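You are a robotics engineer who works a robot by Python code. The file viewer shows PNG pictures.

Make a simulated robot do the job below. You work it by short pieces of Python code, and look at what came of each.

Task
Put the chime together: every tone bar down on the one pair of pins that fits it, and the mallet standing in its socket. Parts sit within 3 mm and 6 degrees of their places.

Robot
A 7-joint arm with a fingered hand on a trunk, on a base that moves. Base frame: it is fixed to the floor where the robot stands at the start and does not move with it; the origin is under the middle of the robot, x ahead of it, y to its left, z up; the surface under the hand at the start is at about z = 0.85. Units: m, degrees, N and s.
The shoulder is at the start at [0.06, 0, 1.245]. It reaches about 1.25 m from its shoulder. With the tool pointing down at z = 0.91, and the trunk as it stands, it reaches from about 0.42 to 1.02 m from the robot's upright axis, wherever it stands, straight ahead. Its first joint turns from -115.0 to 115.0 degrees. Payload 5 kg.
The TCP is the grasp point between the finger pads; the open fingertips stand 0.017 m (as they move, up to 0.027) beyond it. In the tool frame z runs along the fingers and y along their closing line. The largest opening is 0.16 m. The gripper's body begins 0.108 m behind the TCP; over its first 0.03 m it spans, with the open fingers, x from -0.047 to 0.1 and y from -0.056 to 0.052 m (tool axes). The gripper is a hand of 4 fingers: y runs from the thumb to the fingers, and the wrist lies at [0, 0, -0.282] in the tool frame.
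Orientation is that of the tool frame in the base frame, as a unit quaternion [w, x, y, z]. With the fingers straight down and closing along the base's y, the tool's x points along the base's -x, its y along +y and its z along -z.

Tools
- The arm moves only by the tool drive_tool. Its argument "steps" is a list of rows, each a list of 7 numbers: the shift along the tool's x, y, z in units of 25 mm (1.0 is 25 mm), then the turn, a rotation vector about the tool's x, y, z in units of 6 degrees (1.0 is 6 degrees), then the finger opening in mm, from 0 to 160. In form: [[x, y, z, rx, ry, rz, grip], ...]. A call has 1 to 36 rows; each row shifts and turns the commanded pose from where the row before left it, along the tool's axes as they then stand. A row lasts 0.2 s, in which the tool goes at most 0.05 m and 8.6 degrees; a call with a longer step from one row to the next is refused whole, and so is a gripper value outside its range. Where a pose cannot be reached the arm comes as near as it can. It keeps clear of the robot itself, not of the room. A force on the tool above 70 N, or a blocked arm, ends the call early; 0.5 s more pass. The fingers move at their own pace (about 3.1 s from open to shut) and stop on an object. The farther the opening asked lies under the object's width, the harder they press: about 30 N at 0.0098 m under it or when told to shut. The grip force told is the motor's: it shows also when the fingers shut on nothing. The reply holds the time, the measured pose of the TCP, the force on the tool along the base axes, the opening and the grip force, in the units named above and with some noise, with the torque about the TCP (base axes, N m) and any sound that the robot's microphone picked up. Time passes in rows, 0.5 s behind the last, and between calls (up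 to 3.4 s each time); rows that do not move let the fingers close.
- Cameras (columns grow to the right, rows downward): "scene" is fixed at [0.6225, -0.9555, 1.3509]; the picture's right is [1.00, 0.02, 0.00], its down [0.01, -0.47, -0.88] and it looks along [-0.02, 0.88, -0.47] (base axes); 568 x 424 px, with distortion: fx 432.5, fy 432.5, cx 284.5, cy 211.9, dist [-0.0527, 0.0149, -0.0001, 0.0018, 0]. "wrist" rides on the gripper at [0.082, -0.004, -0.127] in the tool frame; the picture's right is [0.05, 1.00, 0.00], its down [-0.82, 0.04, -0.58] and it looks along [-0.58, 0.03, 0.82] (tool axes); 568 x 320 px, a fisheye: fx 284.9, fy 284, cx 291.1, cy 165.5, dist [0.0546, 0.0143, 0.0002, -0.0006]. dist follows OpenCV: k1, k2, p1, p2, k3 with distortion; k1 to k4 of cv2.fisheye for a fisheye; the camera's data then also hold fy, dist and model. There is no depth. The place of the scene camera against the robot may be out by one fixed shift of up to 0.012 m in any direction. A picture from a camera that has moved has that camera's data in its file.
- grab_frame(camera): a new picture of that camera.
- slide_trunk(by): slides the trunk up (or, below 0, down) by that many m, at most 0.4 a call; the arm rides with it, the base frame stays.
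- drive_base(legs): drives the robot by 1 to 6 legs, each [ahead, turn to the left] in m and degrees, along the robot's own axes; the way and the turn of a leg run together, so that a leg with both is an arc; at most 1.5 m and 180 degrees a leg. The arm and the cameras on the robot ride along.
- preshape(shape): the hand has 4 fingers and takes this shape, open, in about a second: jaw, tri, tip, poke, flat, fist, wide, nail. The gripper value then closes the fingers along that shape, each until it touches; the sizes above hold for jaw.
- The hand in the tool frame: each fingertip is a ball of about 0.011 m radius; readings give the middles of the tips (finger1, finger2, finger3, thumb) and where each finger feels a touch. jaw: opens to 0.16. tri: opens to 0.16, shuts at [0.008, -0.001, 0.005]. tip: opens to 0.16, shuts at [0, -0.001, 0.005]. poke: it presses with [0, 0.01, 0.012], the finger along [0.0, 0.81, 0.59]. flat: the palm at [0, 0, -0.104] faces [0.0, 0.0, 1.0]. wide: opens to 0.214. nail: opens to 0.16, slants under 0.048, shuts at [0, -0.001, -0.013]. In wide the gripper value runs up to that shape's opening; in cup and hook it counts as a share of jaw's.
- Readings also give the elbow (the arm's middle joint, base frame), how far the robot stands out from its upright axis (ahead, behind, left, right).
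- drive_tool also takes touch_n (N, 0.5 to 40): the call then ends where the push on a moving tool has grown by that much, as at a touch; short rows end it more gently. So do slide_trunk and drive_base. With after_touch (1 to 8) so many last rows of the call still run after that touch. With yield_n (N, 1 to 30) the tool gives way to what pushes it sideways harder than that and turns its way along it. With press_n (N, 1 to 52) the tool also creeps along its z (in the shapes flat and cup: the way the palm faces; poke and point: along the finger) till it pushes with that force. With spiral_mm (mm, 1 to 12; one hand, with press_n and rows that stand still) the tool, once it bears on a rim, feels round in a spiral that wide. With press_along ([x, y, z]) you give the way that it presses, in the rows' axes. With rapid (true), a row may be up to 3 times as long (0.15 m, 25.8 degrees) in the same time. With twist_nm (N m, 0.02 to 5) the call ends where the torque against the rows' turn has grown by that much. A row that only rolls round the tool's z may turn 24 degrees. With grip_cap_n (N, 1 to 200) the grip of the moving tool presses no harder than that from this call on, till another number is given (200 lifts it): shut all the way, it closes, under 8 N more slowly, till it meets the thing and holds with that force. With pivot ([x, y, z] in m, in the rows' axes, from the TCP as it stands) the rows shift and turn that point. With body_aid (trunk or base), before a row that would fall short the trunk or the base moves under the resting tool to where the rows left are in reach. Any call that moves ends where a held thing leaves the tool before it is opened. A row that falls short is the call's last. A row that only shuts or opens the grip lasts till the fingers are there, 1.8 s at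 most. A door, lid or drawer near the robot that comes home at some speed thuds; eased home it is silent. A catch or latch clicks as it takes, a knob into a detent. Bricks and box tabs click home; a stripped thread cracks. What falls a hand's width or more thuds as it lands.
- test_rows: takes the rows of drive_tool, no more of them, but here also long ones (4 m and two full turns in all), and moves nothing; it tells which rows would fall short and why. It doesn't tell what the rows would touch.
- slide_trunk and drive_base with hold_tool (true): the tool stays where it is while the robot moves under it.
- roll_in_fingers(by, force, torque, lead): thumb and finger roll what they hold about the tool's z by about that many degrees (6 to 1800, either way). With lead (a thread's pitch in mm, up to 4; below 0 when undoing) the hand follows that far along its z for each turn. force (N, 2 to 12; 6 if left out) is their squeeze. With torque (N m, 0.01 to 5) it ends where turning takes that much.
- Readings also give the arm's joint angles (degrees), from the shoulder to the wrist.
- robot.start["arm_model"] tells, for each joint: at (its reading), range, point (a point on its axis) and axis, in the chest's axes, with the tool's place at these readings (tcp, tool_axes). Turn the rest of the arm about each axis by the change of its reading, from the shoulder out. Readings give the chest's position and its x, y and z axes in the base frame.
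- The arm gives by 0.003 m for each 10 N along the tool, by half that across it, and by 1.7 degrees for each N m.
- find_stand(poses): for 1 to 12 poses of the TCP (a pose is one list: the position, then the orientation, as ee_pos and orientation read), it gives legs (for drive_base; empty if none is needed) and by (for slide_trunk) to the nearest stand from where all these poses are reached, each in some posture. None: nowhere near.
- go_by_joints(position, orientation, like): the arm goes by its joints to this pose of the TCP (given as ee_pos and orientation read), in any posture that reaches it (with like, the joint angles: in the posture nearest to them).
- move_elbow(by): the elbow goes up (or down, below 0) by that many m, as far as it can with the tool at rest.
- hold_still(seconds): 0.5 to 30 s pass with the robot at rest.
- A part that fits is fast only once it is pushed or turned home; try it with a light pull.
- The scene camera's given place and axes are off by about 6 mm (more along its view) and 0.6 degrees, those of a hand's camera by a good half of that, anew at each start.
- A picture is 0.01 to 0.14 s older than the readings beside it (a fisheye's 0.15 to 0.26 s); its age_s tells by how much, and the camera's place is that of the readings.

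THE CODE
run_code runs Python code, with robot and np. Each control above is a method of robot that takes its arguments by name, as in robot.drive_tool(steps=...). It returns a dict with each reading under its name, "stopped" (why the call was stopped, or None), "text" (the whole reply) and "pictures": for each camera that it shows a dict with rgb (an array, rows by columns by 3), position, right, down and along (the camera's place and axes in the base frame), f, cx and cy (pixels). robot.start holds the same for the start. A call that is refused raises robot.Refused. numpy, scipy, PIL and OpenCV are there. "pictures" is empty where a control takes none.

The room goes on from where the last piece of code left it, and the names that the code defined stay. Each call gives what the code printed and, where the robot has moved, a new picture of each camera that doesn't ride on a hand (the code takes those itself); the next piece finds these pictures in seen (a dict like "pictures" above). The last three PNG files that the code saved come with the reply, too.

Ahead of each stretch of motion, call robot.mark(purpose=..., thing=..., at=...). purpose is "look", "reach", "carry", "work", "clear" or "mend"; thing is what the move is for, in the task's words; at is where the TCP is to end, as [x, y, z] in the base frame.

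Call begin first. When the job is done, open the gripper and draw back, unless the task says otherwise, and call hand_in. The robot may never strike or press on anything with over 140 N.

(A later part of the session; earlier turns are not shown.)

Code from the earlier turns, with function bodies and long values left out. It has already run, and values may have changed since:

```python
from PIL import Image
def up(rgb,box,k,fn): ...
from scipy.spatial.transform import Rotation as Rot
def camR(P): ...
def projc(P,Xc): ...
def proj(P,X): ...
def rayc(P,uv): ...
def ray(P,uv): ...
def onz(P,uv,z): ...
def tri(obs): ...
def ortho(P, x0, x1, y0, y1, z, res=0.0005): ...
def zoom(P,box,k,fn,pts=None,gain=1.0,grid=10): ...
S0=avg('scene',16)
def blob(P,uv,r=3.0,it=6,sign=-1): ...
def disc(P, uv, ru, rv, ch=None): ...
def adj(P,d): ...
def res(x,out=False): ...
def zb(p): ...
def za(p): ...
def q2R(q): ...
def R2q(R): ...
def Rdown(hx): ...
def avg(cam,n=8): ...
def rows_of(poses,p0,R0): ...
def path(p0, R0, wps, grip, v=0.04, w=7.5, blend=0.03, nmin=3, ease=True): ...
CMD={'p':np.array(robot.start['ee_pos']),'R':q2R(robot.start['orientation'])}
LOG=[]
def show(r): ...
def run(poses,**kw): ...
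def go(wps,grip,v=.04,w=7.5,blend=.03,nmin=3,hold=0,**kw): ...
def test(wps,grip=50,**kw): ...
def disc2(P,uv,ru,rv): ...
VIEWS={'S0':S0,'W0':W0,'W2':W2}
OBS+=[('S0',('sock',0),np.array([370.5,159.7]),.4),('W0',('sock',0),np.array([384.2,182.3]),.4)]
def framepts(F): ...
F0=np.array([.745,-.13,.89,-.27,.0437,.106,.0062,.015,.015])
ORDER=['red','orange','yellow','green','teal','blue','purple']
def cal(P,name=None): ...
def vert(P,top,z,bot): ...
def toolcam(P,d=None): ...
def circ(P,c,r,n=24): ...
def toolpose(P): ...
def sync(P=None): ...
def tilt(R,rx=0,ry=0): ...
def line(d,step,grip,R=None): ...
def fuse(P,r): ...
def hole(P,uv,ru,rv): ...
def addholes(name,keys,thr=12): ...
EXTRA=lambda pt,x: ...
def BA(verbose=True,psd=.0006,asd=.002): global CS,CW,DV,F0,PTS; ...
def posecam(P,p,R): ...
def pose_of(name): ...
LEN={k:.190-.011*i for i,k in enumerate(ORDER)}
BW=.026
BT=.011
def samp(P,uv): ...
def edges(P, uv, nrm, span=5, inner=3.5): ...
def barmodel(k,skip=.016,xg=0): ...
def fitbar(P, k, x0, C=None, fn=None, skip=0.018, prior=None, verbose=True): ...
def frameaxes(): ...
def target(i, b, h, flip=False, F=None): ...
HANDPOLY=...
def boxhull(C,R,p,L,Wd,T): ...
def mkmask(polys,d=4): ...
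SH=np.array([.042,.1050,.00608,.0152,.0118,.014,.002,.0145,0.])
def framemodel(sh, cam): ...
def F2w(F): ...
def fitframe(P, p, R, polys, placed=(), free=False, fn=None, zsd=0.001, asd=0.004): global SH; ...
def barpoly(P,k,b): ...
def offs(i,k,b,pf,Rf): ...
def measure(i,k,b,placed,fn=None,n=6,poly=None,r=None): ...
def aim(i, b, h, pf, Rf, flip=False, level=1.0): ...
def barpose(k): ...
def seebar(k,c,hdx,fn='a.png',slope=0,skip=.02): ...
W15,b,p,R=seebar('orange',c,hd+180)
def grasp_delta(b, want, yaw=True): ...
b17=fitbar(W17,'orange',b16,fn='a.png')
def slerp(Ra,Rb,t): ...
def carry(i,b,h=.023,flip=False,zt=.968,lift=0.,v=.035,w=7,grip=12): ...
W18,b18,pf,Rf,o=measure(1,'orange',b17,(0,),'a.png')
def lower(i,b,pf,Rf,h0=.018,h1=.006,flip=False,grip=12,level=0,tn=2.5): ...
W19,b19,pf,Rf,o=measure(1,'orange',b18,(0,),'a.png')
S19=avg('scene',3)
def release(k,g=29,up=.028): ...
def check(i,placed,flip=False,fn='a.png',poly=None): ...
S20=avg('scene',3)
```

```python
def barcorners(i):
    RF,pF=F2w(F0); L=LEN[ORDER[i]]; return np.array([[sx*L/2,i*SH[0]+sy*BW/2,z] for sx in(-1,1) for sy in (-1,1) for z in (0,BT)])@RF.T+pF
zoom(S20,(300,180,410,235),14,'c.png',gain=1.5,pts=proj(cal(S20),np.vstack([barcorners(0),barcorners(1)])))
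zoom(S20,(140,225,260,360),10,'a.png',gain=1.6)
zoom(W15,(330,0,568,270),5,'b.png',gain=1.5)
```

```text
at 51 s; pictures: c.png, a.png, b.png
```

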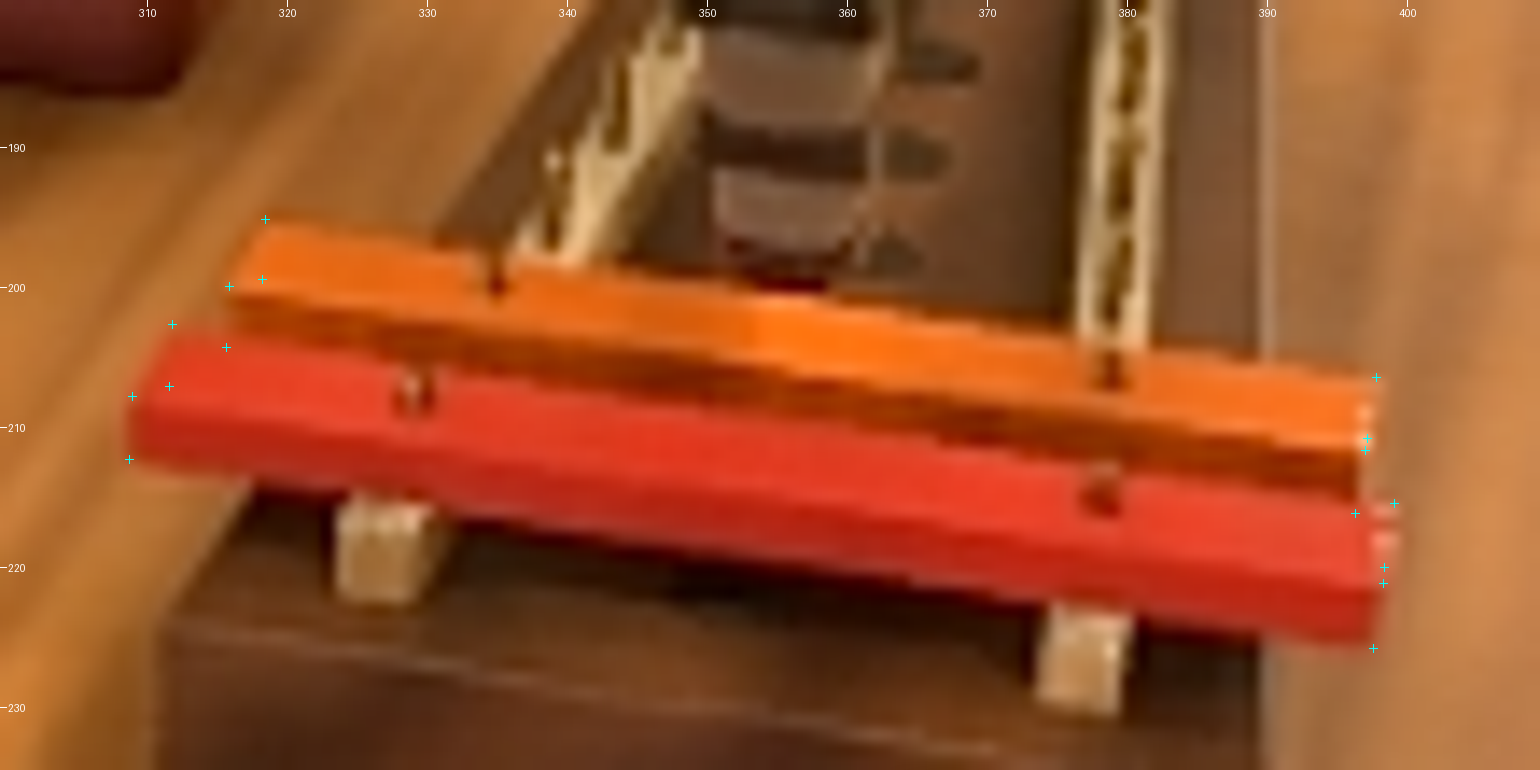

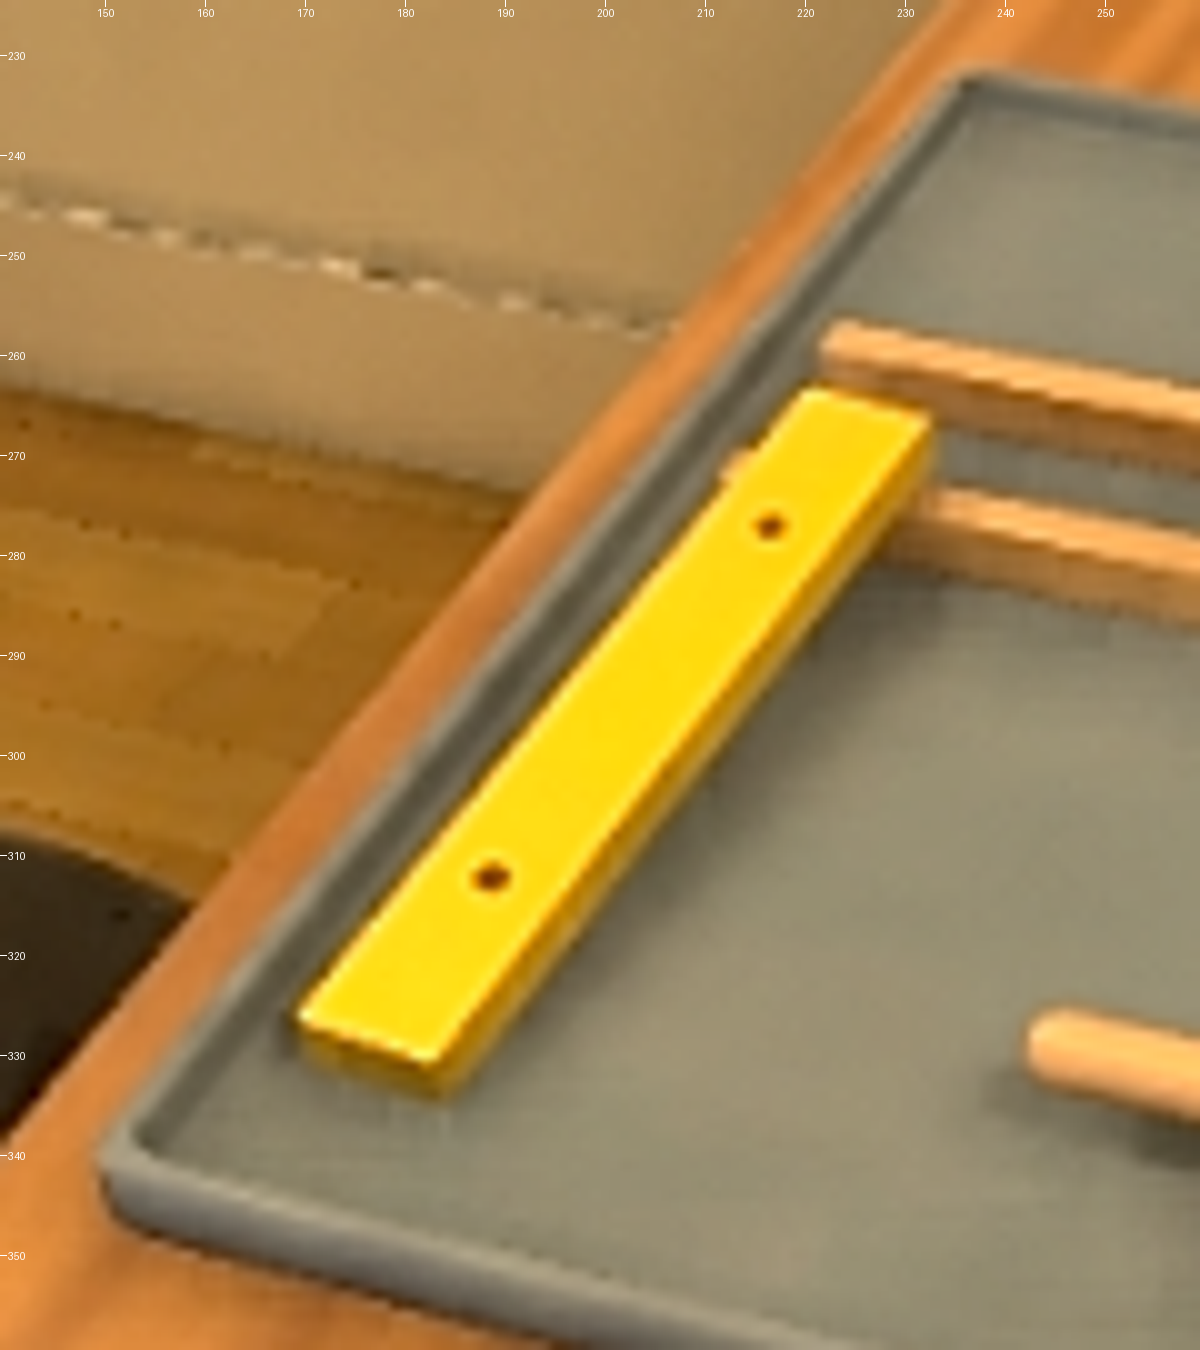

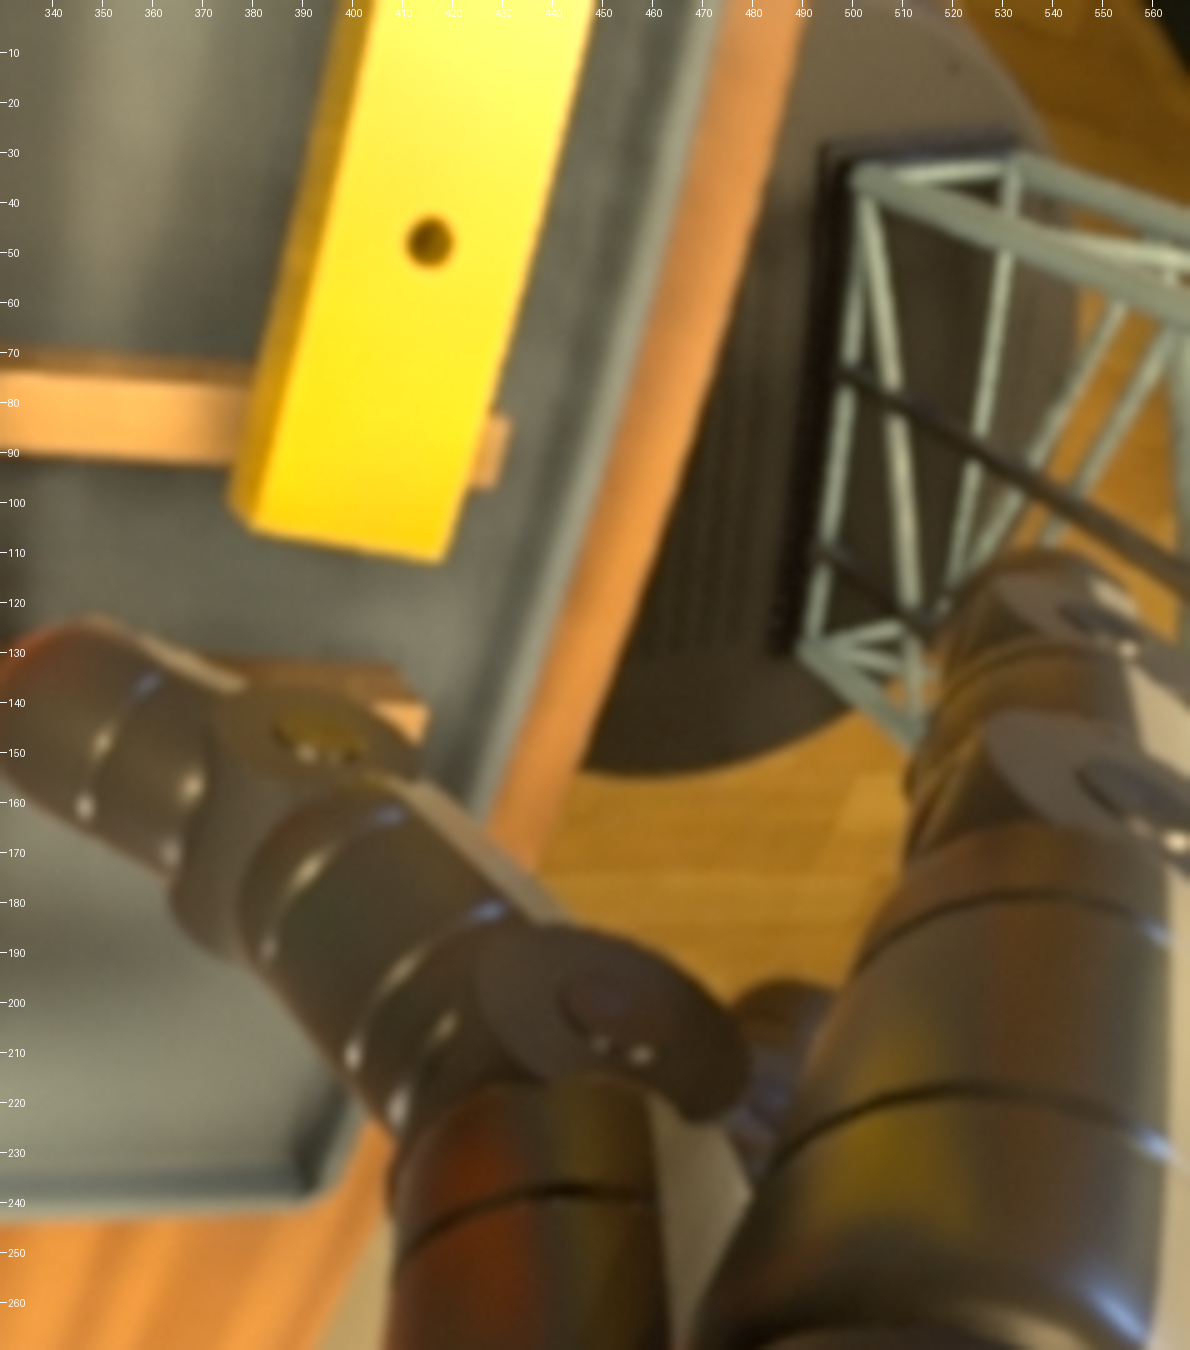

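```python
VIEWS['W15']=fuse(W15,[r for r in LOG if abs(r['time_s']-38.2)<.06][0])
n15=addholes('W15',[('orange',0),('orange',1),('yellow',1),('teal',0),('teal',1),('green',1)])
for k,c_,uv,sh,er in n15:
    if er<6 and abs(sh[2])<.7 and k not in [('orange',0),('teal',1)]: OBS.append(('W15',k,c_,.25))
Fsave=F0.copy(); BA(); print(F0-Fsave); F0=Fsave
nS=np.array([.268,.9634,0]); nT=np.array([.9634,-.268,0])
def st(X): X=np.atleast_2d(X); return np.c_[X@nS+.1277,X@nT,X[:,2]]*1e3
C15=cal(VIEWS['W15'],'W15'); Sc=cal(S0)
X=tri([(Sc,(235.5,231.8)),(C15,(395.5,238))]); print(X,st(X[0]))
for z in (.862,.865,.868):
    print(z,'scene',st(onz(Sc,[(151.3,339.5),(235.5,232),(190,286.2)],z))[:,:2].round(1).tolist(),'wrist',st(onz(C15,[(469,10),(444,100),(425.5,160)],z))[:,:2].round(1).tolist())
print('inner foot',st(onz(Sc,[(156,341.5),(237.5,236.5),(191,290.5)],.8567))[:,:2].round(1).tolist(), st(onz(C15,[(455,10),(433,100)],.8567))[:,:2].round(1).tolist())
print('rim h',vert(Sc,(180,346.6),.865,(180.3,354.5)))
for k in ORDER[2:]: c,ax,hd=barpose(k); print(k,st(c).round(1),hd,np.degrees(np.arcsin(ax[2])))
C7=cal(VIEWS['W7'],'W7')
print('right rim',[(z,st(onz(Sc,[(443,270),(446,400)],z))[:,:2].round(1).tolist(),st(onz(C7,[(515,14),(338,276)],z))[:,:2].round(1).tolist()) for z in (.862,.865,.868)])
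Image.fromarray(ortho(C7,.70,.92,-.45,-.22,.866,.0002)).save('a.png')
```

```text
W15 ('orange', 0) [296.22  37.77] [2.2 3.2] [ 5.2  4.8 -0.   1.3] 6.6
W15 ('orange', 1) [288.42 184.94] [2.1 2.4] [ 3.6  3.1 -0.1  1.3] 2.0
W15 ('yellow', 1) [415.37  48.  ] [2. 3.] [4.6 4.9 0.  1.2] 4.5
W15 ('teal', 0) [166.17  69.85] [2.2 3.1] [ 4.8  4.5 -0.1  1.1] 2.5
W15 ('teal', 1) [189.33 183.06] [7.  3.8] [2.9 3.8 0.5 4. ] 0.7
W15 ('green', 1) [ 96.7 117. ] [1.9 2.6] [ 3.4  3.8 -0.2  1.1] 2.5
cost 23.698310637244347 299 
CS [-0.0094 -0.0047  0.0099 -0.001   0.0029 -0.0131] 
CW [-0.001   0.0031  0.0072  0.0008 -0.0037 -0.0024] sd [0.0006 0.0007 0.001  0.0016 0.0022 0.0027] 
F [ 745.4418 -126.8408  894.2822 -269.8653   41.9688  104.7874    6.063    15.1936   16.    ] sd [0.6595 0.643  1.0021 3.5159 0.1316 0.4116 0.0545 0.3871 5.    ]
W0 [0.21 0.14 0.12 0.27 0.76 0.61]
W2 [ 1.    0.2   0.55  0.09  0.22 -2.67]
W3 [-0.56 -0.04  0.2  -0.11 -0.93 -0.29]
W4 [-0.09 -0.09  0.17  1.2   0.12  0.95]
W6 [-0.99  0.53 -1.03 -0.48 -0.55 -0.52]
W7 [ 0.63 -0.1  -0.2  -0.75  0.05  0.57]
W11 [-0.  0.  0. -0. -0.  0.]
W15 [-0.2  -0.45  0.18  0.13 -0.18  0.57]
S0 []
W0 []
W2 []
W3 []
W4 []
W6 []
W7 []
W15 []
[-0.0008 -0.0004  0.0002  0.0001 -0.     -0.0001 -0.      0.0012  0.    ]
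(array([ 0.4932, -0.1442,  0.8727]), [array([-0.02, -0.02]), array([-0.06, -0.02])]) [[120.9387 513.7564 872.7177]]
0.862 scene [[-206.1, 508.6], [136.7, 506.8], [-67.6, 502.7]] wrist [[-76.3, 506.9], [-12.3, 508.2], [39.6, 507.2]]
0.865 scene [[-208.6, 510.7], [132.0, 508.8], [-71.0, 504.8]] wrist [[-76.3, 509.0], [-13.4, 510.2], [37.6, 509.2]]
0.868 scene [[-211.2, 512.7], [127.4, 510.9], [-74.3, 506.9]] wrist [[-76.3, 511.0], [-14.5, 512.2], [35.6, 511.3]]
inner foot [[-203.0, 514.3], [128.4, 514.7], [-72.3, 506.7]] [[-74.2, 513.9], [-9.4, 513.8]]
rim h [0.0163]
yellow [[-94.8 544.  875.3]] 69.2230755895768 5.096930326945928
green [[-47.5 741.1 878.8]] 74.14578665912181 8.165773629791275
teal [[  8.6 689.3 881.8]] 73.24712165943365 -0.003811621835565961
blue [[-107.1  850.8  867.7]] 80.21131788404988 0.002339116435843021
purple [[ 51.4 870.6 867.8]] -20.13231470388658 0.02024354098863535
right rim [(0.862, [[128.1, 944.4], [-184.2, 943.9]], [[130.6, 944.5], [-213.0, 943.3]]), (0.865, [[123.5, 943.8], [-186.9, 943.2]], [[129.8, 942.1], [-208.9, 940.9]]), (0.868, [[119.0, 943.2], [-189.6, 942.6]], [[128.9, 939.7], [-204.7, 938.5]])]
at 51 s; pictures: a.png
```

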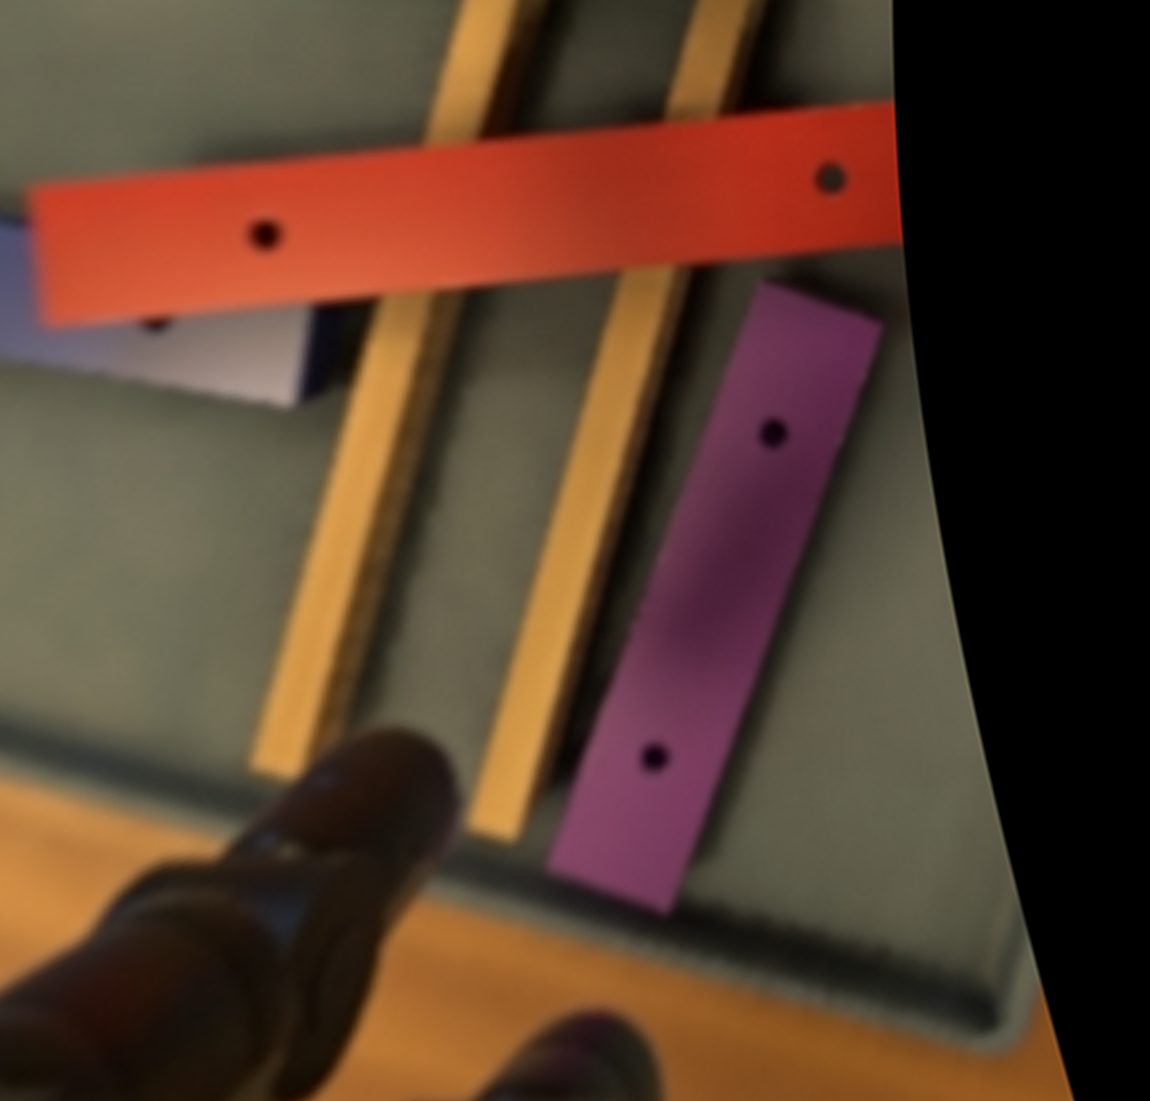

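```python
F0[:3]+=[-.0009,-.0003,-.0002]
c,ax,hd=barpose('yellow'); sl=np.degrees(np.arcsin(ax[2])); Rg=tilt(tilt(Rdown(hd),0,sl),-2); g=c-Rg[:,2]*.003
wps=[(CMD['p']+[-.04,-.04,.012],slerp(CMD['R'],Rg,.12)),(g+[0.02,0.02,.075],slerp(CMD['R'],Rg,.95)),(g+[0,0,.028],Rg)]
test(wps,35)
robot.mark(purpose='reach',thing='yellow tone bar',at=[float(v) for v in g])
r=go(wps,35)
W21,b,p,R=seebar('yellow',c,hd,slope=sl)
zoom(W21,(100,0,420,290),4,'b.png',grid=20,gain=1.3)
```

```text
16 every row is in reach
fingertips at the last pose, as now bent (base frame): [[0.589, -0.378, 0.926], [0.49, -0.37, 0.9], [0.567, -0.434, 0.921], [0.436, -0.35, 0.901]]
{'stopped': None, 'time_s': 54.6, 'ee_pos': [0.4649, -0.3609, 0.9059], 'orientation': [-0.011, 0.821, 0.568, 0.049], 'contact_force': [-0.5, 0.6, 1.0], 'moment': [0.01, 0.01, 0.02], 'finger_gap': 0.0333, 'gripper_force': 0.1, 'joint angles': [46.7, 39.0, 2.3, 121.5, 12.5, 20.2, -35.9]}
   ['fingertips: [[0.0298, 0.1239, -0.0147], [0.0008, 0.0268, 0.0069], [-0.0301, 0.1221, -0.0123], [-0.0005, -0.0294, 0.004]]', "joints allow a turn about the tool's z of: [260.0, -210.0]"]
   err mm [ 0.6 -0.5 -0.4] deg [ 0.17 -0.24  0.22]
yellow pos mm [-3.41 -2.19 31.86] rot deg [ 2.11 -0.21  0.16] bias [0.52 0.61 0.3 ] n 112 med 0.08 [0.12, 0.09, 0.23, 0.12]
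expected [-2.44 -0.94 31.63] [ 2.06 -0.27  0.17]
at 55 s; pictures: scene, a.png, b.png
```

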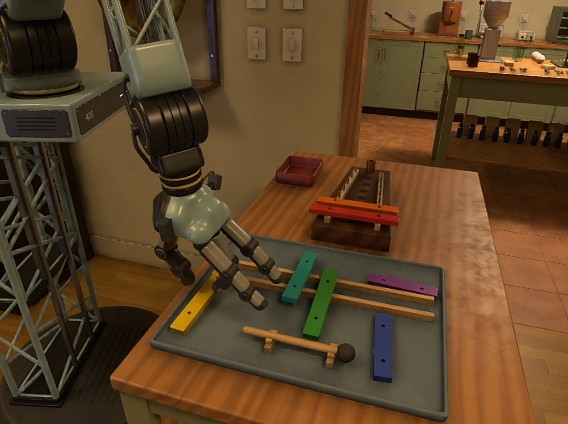

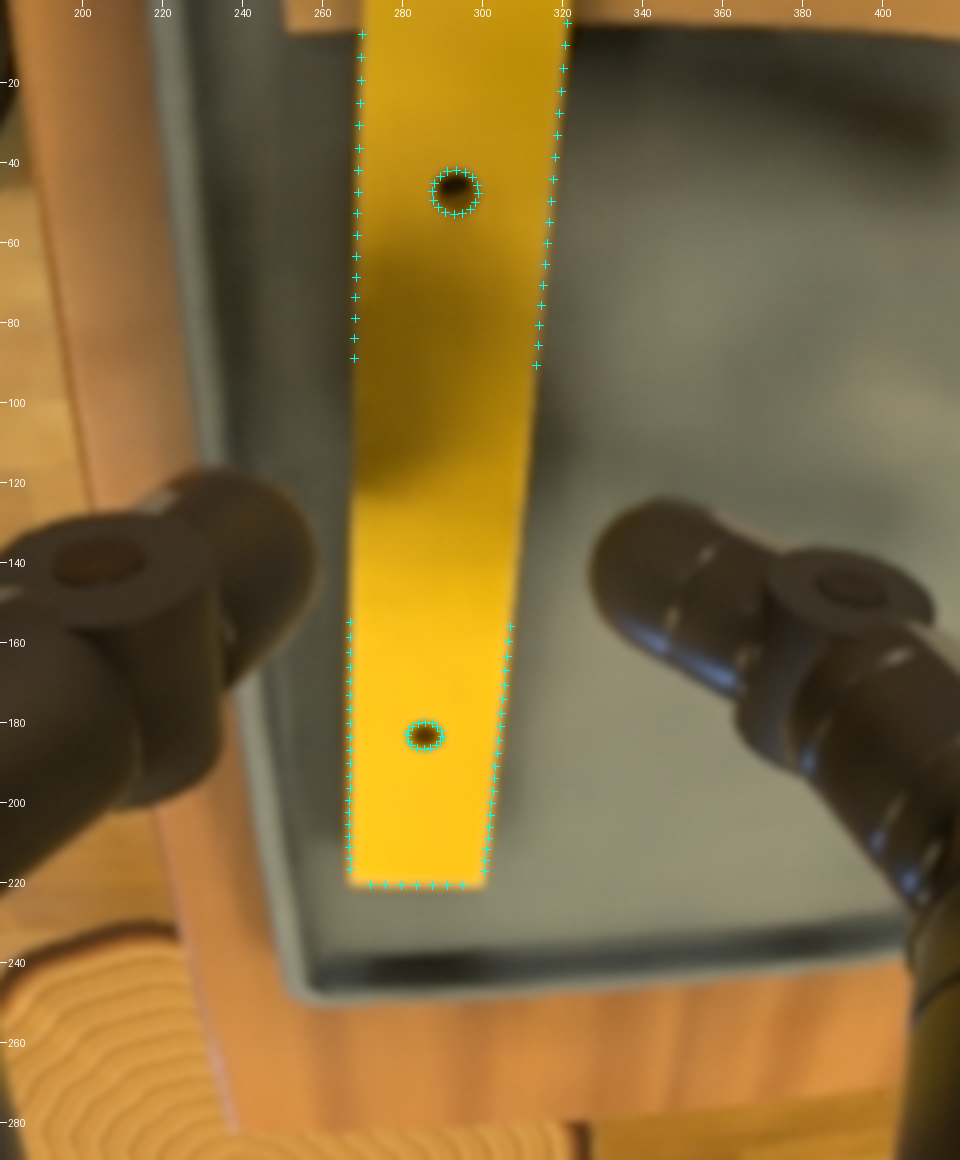

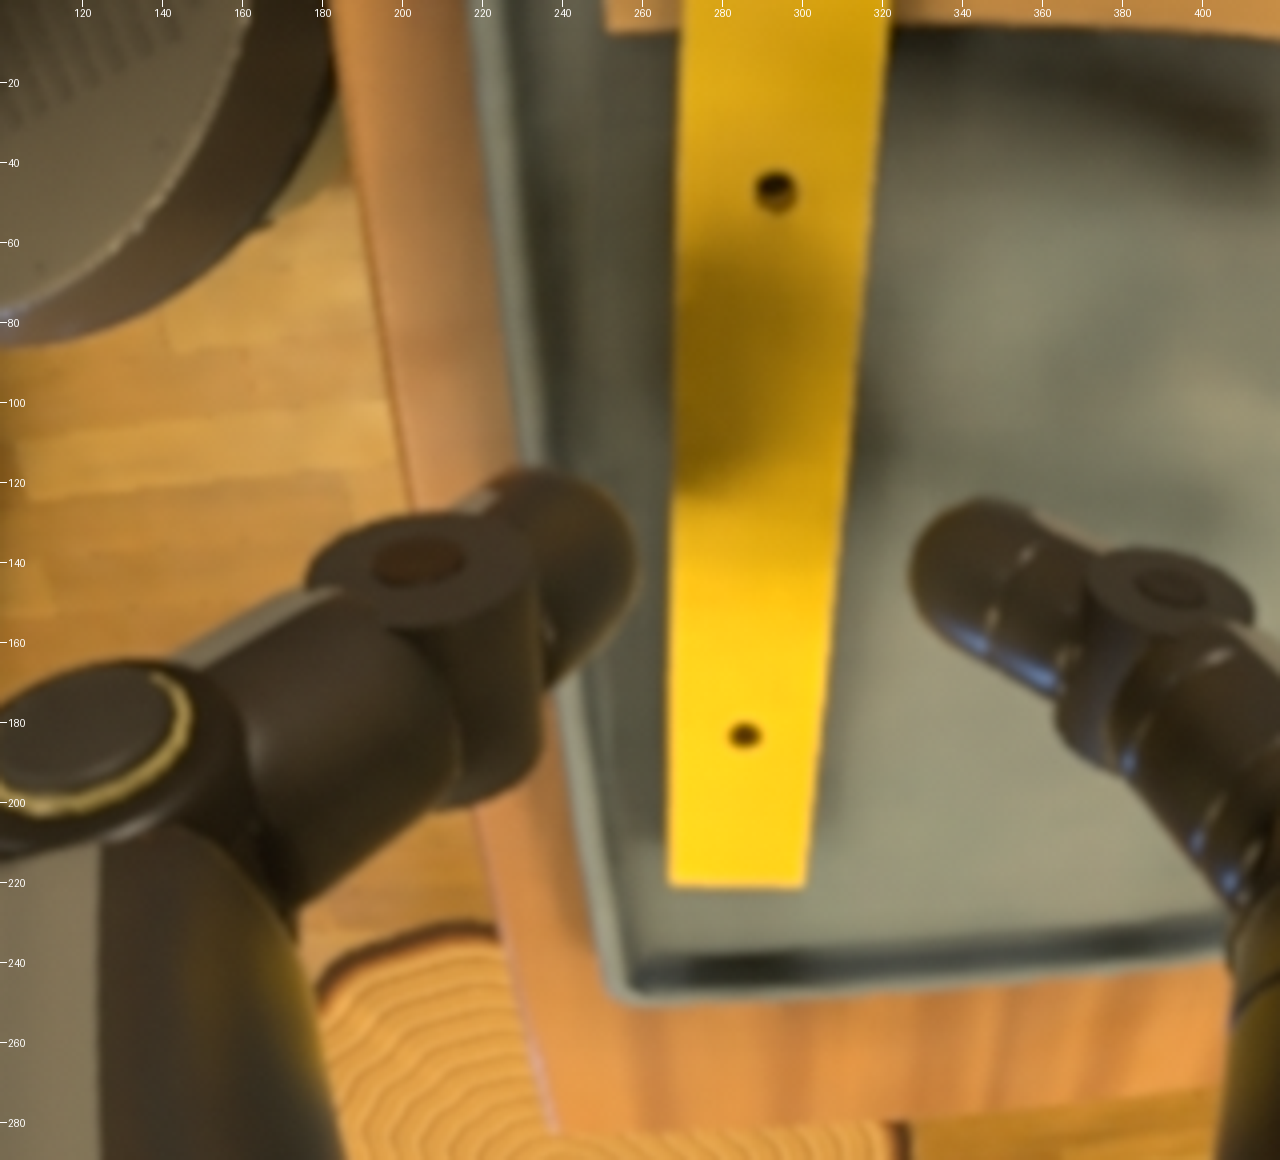

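```python
C21=posecam(W21,p,R); X=tri([(cal(S0),(151.3,339.7)),(C21,(253,248.7))]); print(X,st(X[0]))
for z in (.866,.869): print(st(onz(C21,[(220,5),(226,80),(231,110),(243,185)],z)).round(1).tolist())
print(st(p+R@b[:3]))
p1,R1=grasp_delta(b,[-.0002,-.003,.0090]); ty=R1[:,1].copy(); ty[2]=0
ps=path(CMD['p'],CMD['R'],[(p1+[0,0,.010],R1),(p1,R1)],33,v=.006,blend=.003)
for dy,dz in [(.002,0),(.0045,0),(.007,-.0005),(.009,-.0015),(.010,-.003),(.0103,-.0045),(.0095,-.0058)]: ps.append((p1+ty*dy+[0,0,dz],R1,33))
r=run(ps,touch_n=4)
W22=avg('wrist',5); b22=fitbar(W22,'yellow',np.r_[0,-.004,.003,b[3],b[4],0],fn='a.png',prior=np.array([.005,.005,.003,.01,.01,.1]))
S22=avg('scene',3); zoom(S22,(140,225,300,360),8,'c.png',gain=1.6)
```

```text
(array([ 0.4   , -0.4612,  0.8657]), [array([-1.28, -0.47]), array([ 2.12, -1.18])]) [[-209.3719  508.988   865.7344]]
[[-23.4, 507.4, 866.0], [-67.9, 506.1, 866.0], [-87.3, 506.9, 866.0], [-144.2, 507.7, 866.0]]
[[-23.6, 508.0, 869.0], [-67.2, 506.7, 869.0], [-86.3, 507.5, 869.0], [-142.2, 508.2, 869.0]]
[[-95.6279 542.7111 874.9396]]
{'stopped': None, 'time_s': 57.7, 'ee_pos': [0.4737, -0.3665, 0.8752], 'orientation': [-0.011, 0.824, 0.564, 0.049], 'contact_force': [0.2, 0.9, 0.6], 'moment': [0.01, 0.02, -0.01], 'finger_gap': 0.0323, 'gripper_force': 0.1, 'joint angles': [46.4, 42.7, 2.4, 119.4, 12.7, 18.5, -35.6]}
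   ['fingertips: [[0.0298, 0.1239, -0.0147], [0.0003, 0.0262, 0.0072], [-0.0301, 0.1221, -0.0123], [-0.0001, -0.029, 0.0037]]', "joints allow a turn about the tool's z of: [260.0, -210.0]"]
   err mm [-0.6 -1.  -2.3] deg [ 0.17 -0.23 -0.2 ]
yellow pos mm [ 0.14 -4.11  3.09] rot deg [ 2.17 -0.07 -1.51] bias [0.34 0.54 0.3 ] n 115 med 0.082 [0.14, 0.04, 0.18, 0.05]
at 58 s; pictures: scene, a.png, c.png
```

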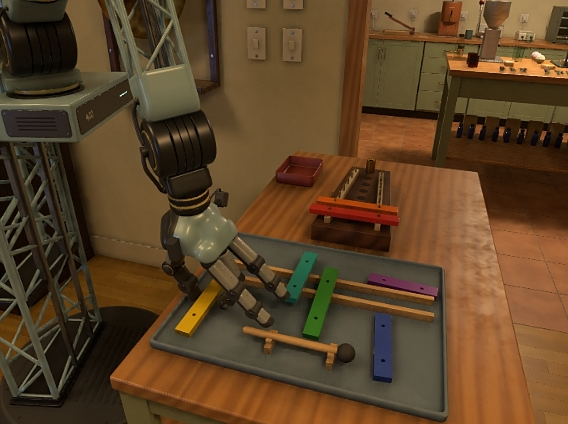

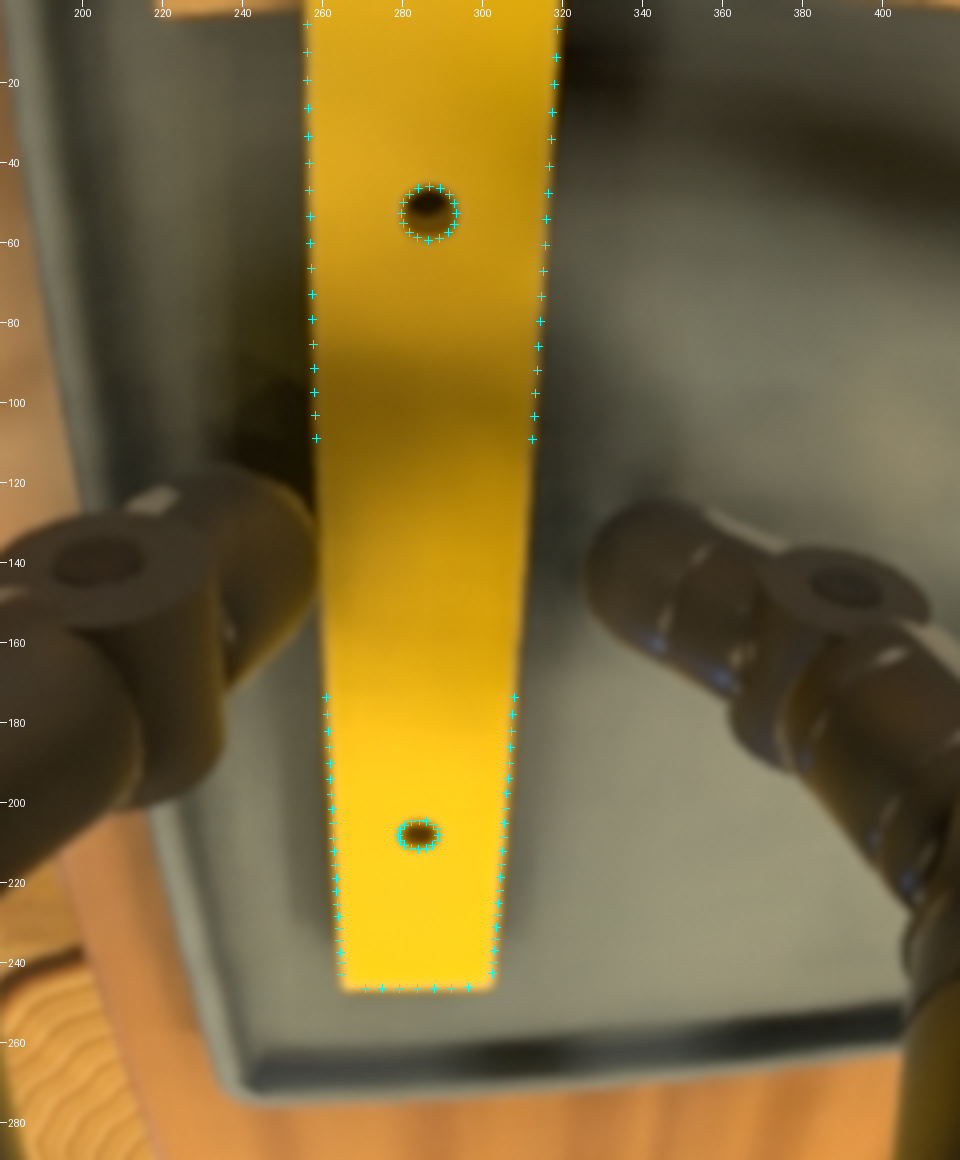

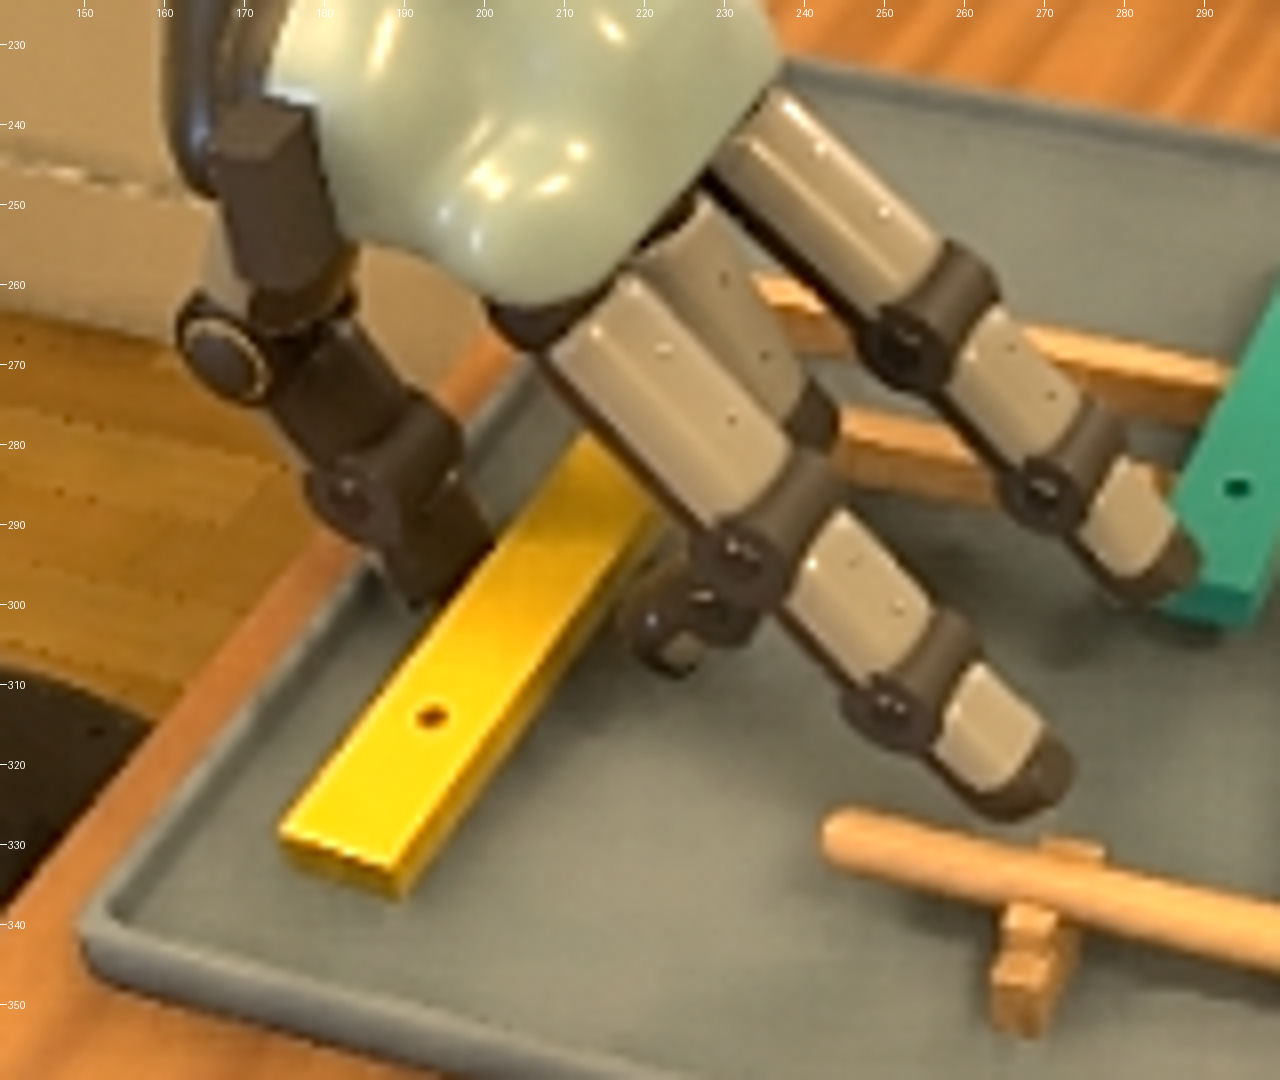

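```python
r=run([(CMD['p'].copy(),CMD['R'],12)]*3,grip_cap_n=20)
W23=avg('wrist',4); b23=fitbar(W23,'yellow',np.r_[0,-.0008,b22[2:6]],fn='a.png')
if b23[2]<.0042 and r['gripper_force']>15:
    pt,Rt=target(2,b23,.023); robot.mark(purpose='carry',thing='yellow tone bar',at=[float(v) for v in pt])
    r=go([(CMD['p']+[0,0,.035],CMD['R'])],12,v=.011)
    W24=avg('wrist',4); b24=fitbar(W24,'yellow',b23,fn='a.png')
```

```text
{'stopped': None, 'time_s': 59.4, 'ee_pos': [0.4738, -0.3664, 0.8748], 'orientation': [-0.011, 0.824, 0.564, 0.048], 'contact_force': [0.3, -0.1, 0.4], 'moment': [0.0, 0.0, 0.0], 'finger_gap': 0.0215, 'gripper_force': 19.7, 'joint angles': [46.5, 42.8, 2.5, 119.4, 12.7, 18.4, -35.6]}
   ['mean force: [-0.03, 0.06, 0.1]', 'fingertips: [[0.0301, 0.0999, 0.0023], [-0.0006, 0.019, 0.0063], [-0.0303, 0.1043, 0.0], [-0.0002, -0.0245, 0.0037]]', 'touch: [-, [-0.0001, 0.0123, 0.0059], -, [-0.0006, -0.014, 0.0042]]', "joints allow a turn about the tool's z of: [260.0, -210.0]"]
   err mm [-0.5 -0.9 -2.7] deg [ 0.11 -0.14 -0.2 ]
yellow pos mm [ 0.76 -1.07  1.22] rot deg [ 3.15 -0.2  -2.28] bias [0.35 0.52 0.27] n 115 med 0.077 [0.14, 0.07, 0.19, 0.08]
{'stopped': None, 'time_s': 61.1, 'ee_pos': [0.4749, -0.3661, 0.9119], 'orientation': [-0.01, 0.824, 0.564, 0.049], 'contact_force': [0.2, -0.5, -1.6], 'moment': [0.0, 0.01, 0.0], 'finger_gap': 0.0215, 'gripper_force': 20.5, 'joint angles': [45.9, 38.8, 1.8, 120.1, 12.3, 21.7, -34.8]}
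   ['fingertips: [[0.0299, 0.0953, 0.0025], [-0.0006, 0.019, 0.0063], [-0.0302, 0.0957, 0.0042], [-0.0002, -0.0245, 0.0037]]', 'touch: [-, [-0.0005, 0.0117, 0.0061], -, [0.0, -0.0135, 0.0039]]', "joints allow a turn about the tool's z of: [250.0, -210.0]"]
   err mm [ 0.6 -0.6 -0.6] deg [ 0.08 -0.29 -0.21]
yellow pos mm [ 0.87 -1.05  1.27] rot deg [ 3.4  -0.41 -2.24] bias [0.15 0.57 0.08] n 115 med 0.099 [0.22, 0.1, 0.1, 0.06]
at 61 s; pictures: scene, a.png
```

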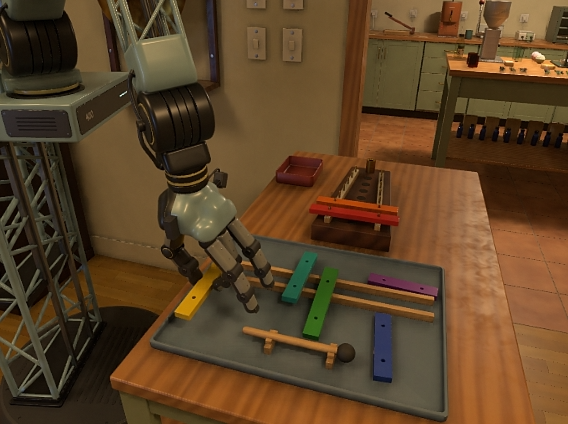

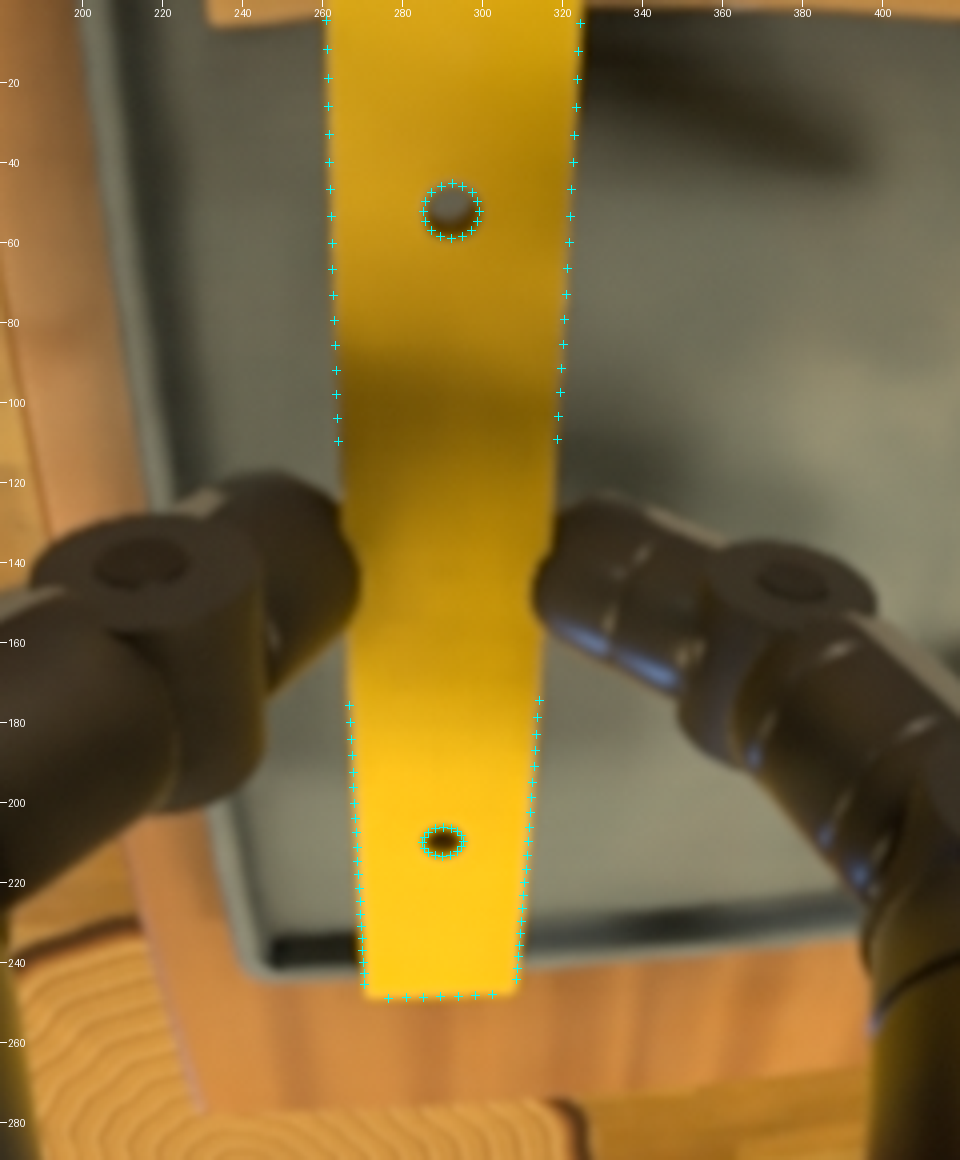

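```python
ROLL=0.
def target(i,b,h,flip=False,F=None):
    F=F0 if F is None else F; fp=framepts(F); c=(fp[('pinA',i)]+fp[('pinB',i)])/2+[0,0,h]
    RB=tilt(Rdown(np.degrees(F[3])+(0 if flip else 180)),ROLL); Bb=Rot.from_rotvec(b[3:6]).as_matrix(); R=RB@Bb.T
    return c-R@(b[:3]+Bb@np.array([0,0,BT])),R
ROLL=4.
r=carry(2,b24)
W25,b25,pf,Rf,o=measure(2,'yellow',b24,(0,1),'a.png')
```

```text
{'stopped': None, 'time_s': 65.2, 'ee_pos': [0.7694, -0.0447, 0.9437], 'orientation': [-0.002, 0.153, 0.988, -0.005], 'contact_force': [0.5, -0.3, -0.9], 'moment': [-0.02, -0.01, -0.02], 'finger_gap': 0.0215, 'gripper_force': 19.6, 'joint angles': [14.4, 47.4, 15.4, 95.1, -18.4, 40.4, -61.9]}
   ['fingertips: [[0.0299, 0.0953, 0.0025], [-0.0006, 0.019, 0.0063], [-0.0302, 0.0957, 0.0042], [-0.0002, -0.0245, 0.0037]]', 'touch: [-, [-0.0004, 0.0112, 0.006], -, [-0.0004, -0.0139, 0.0039]]', "joints allow a turn about the tool's z of: [290.0, -140.0]"]
   err mm [ 0.3 -0.4  0.6] deg [-0.06 -0.18  0.12]
yellow pos mm [ 0.96 -1.04  0.43] rot deg [ 3.04  0.17 -2.17] bias [0.45 0.5  0.07] n 114 med 0.122 [0.25, 0.24, 0.49, 0.21]
frame fit: shift mm [-1.   -0.65  0.57] turn deg [-0.15 -0.12 -0.4 ] sd [0.07 0.07 0.22] [0.07 0.11 0.02] n [(44, -0.18, 0.18), (25, 0.08, 0.14), (40, 0.03, 0.08), (14, -0.15, 0.15), (38, 0.07, 0.13), (38, -0.58, 0.58)]
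hole mouths from pins (along bar, across, height) near [ 0.09 -1.28 25.72] far [ 0.15 -1.88 25.2 ] roll -3.84
at 65 s; pictures: scene, a.png
```

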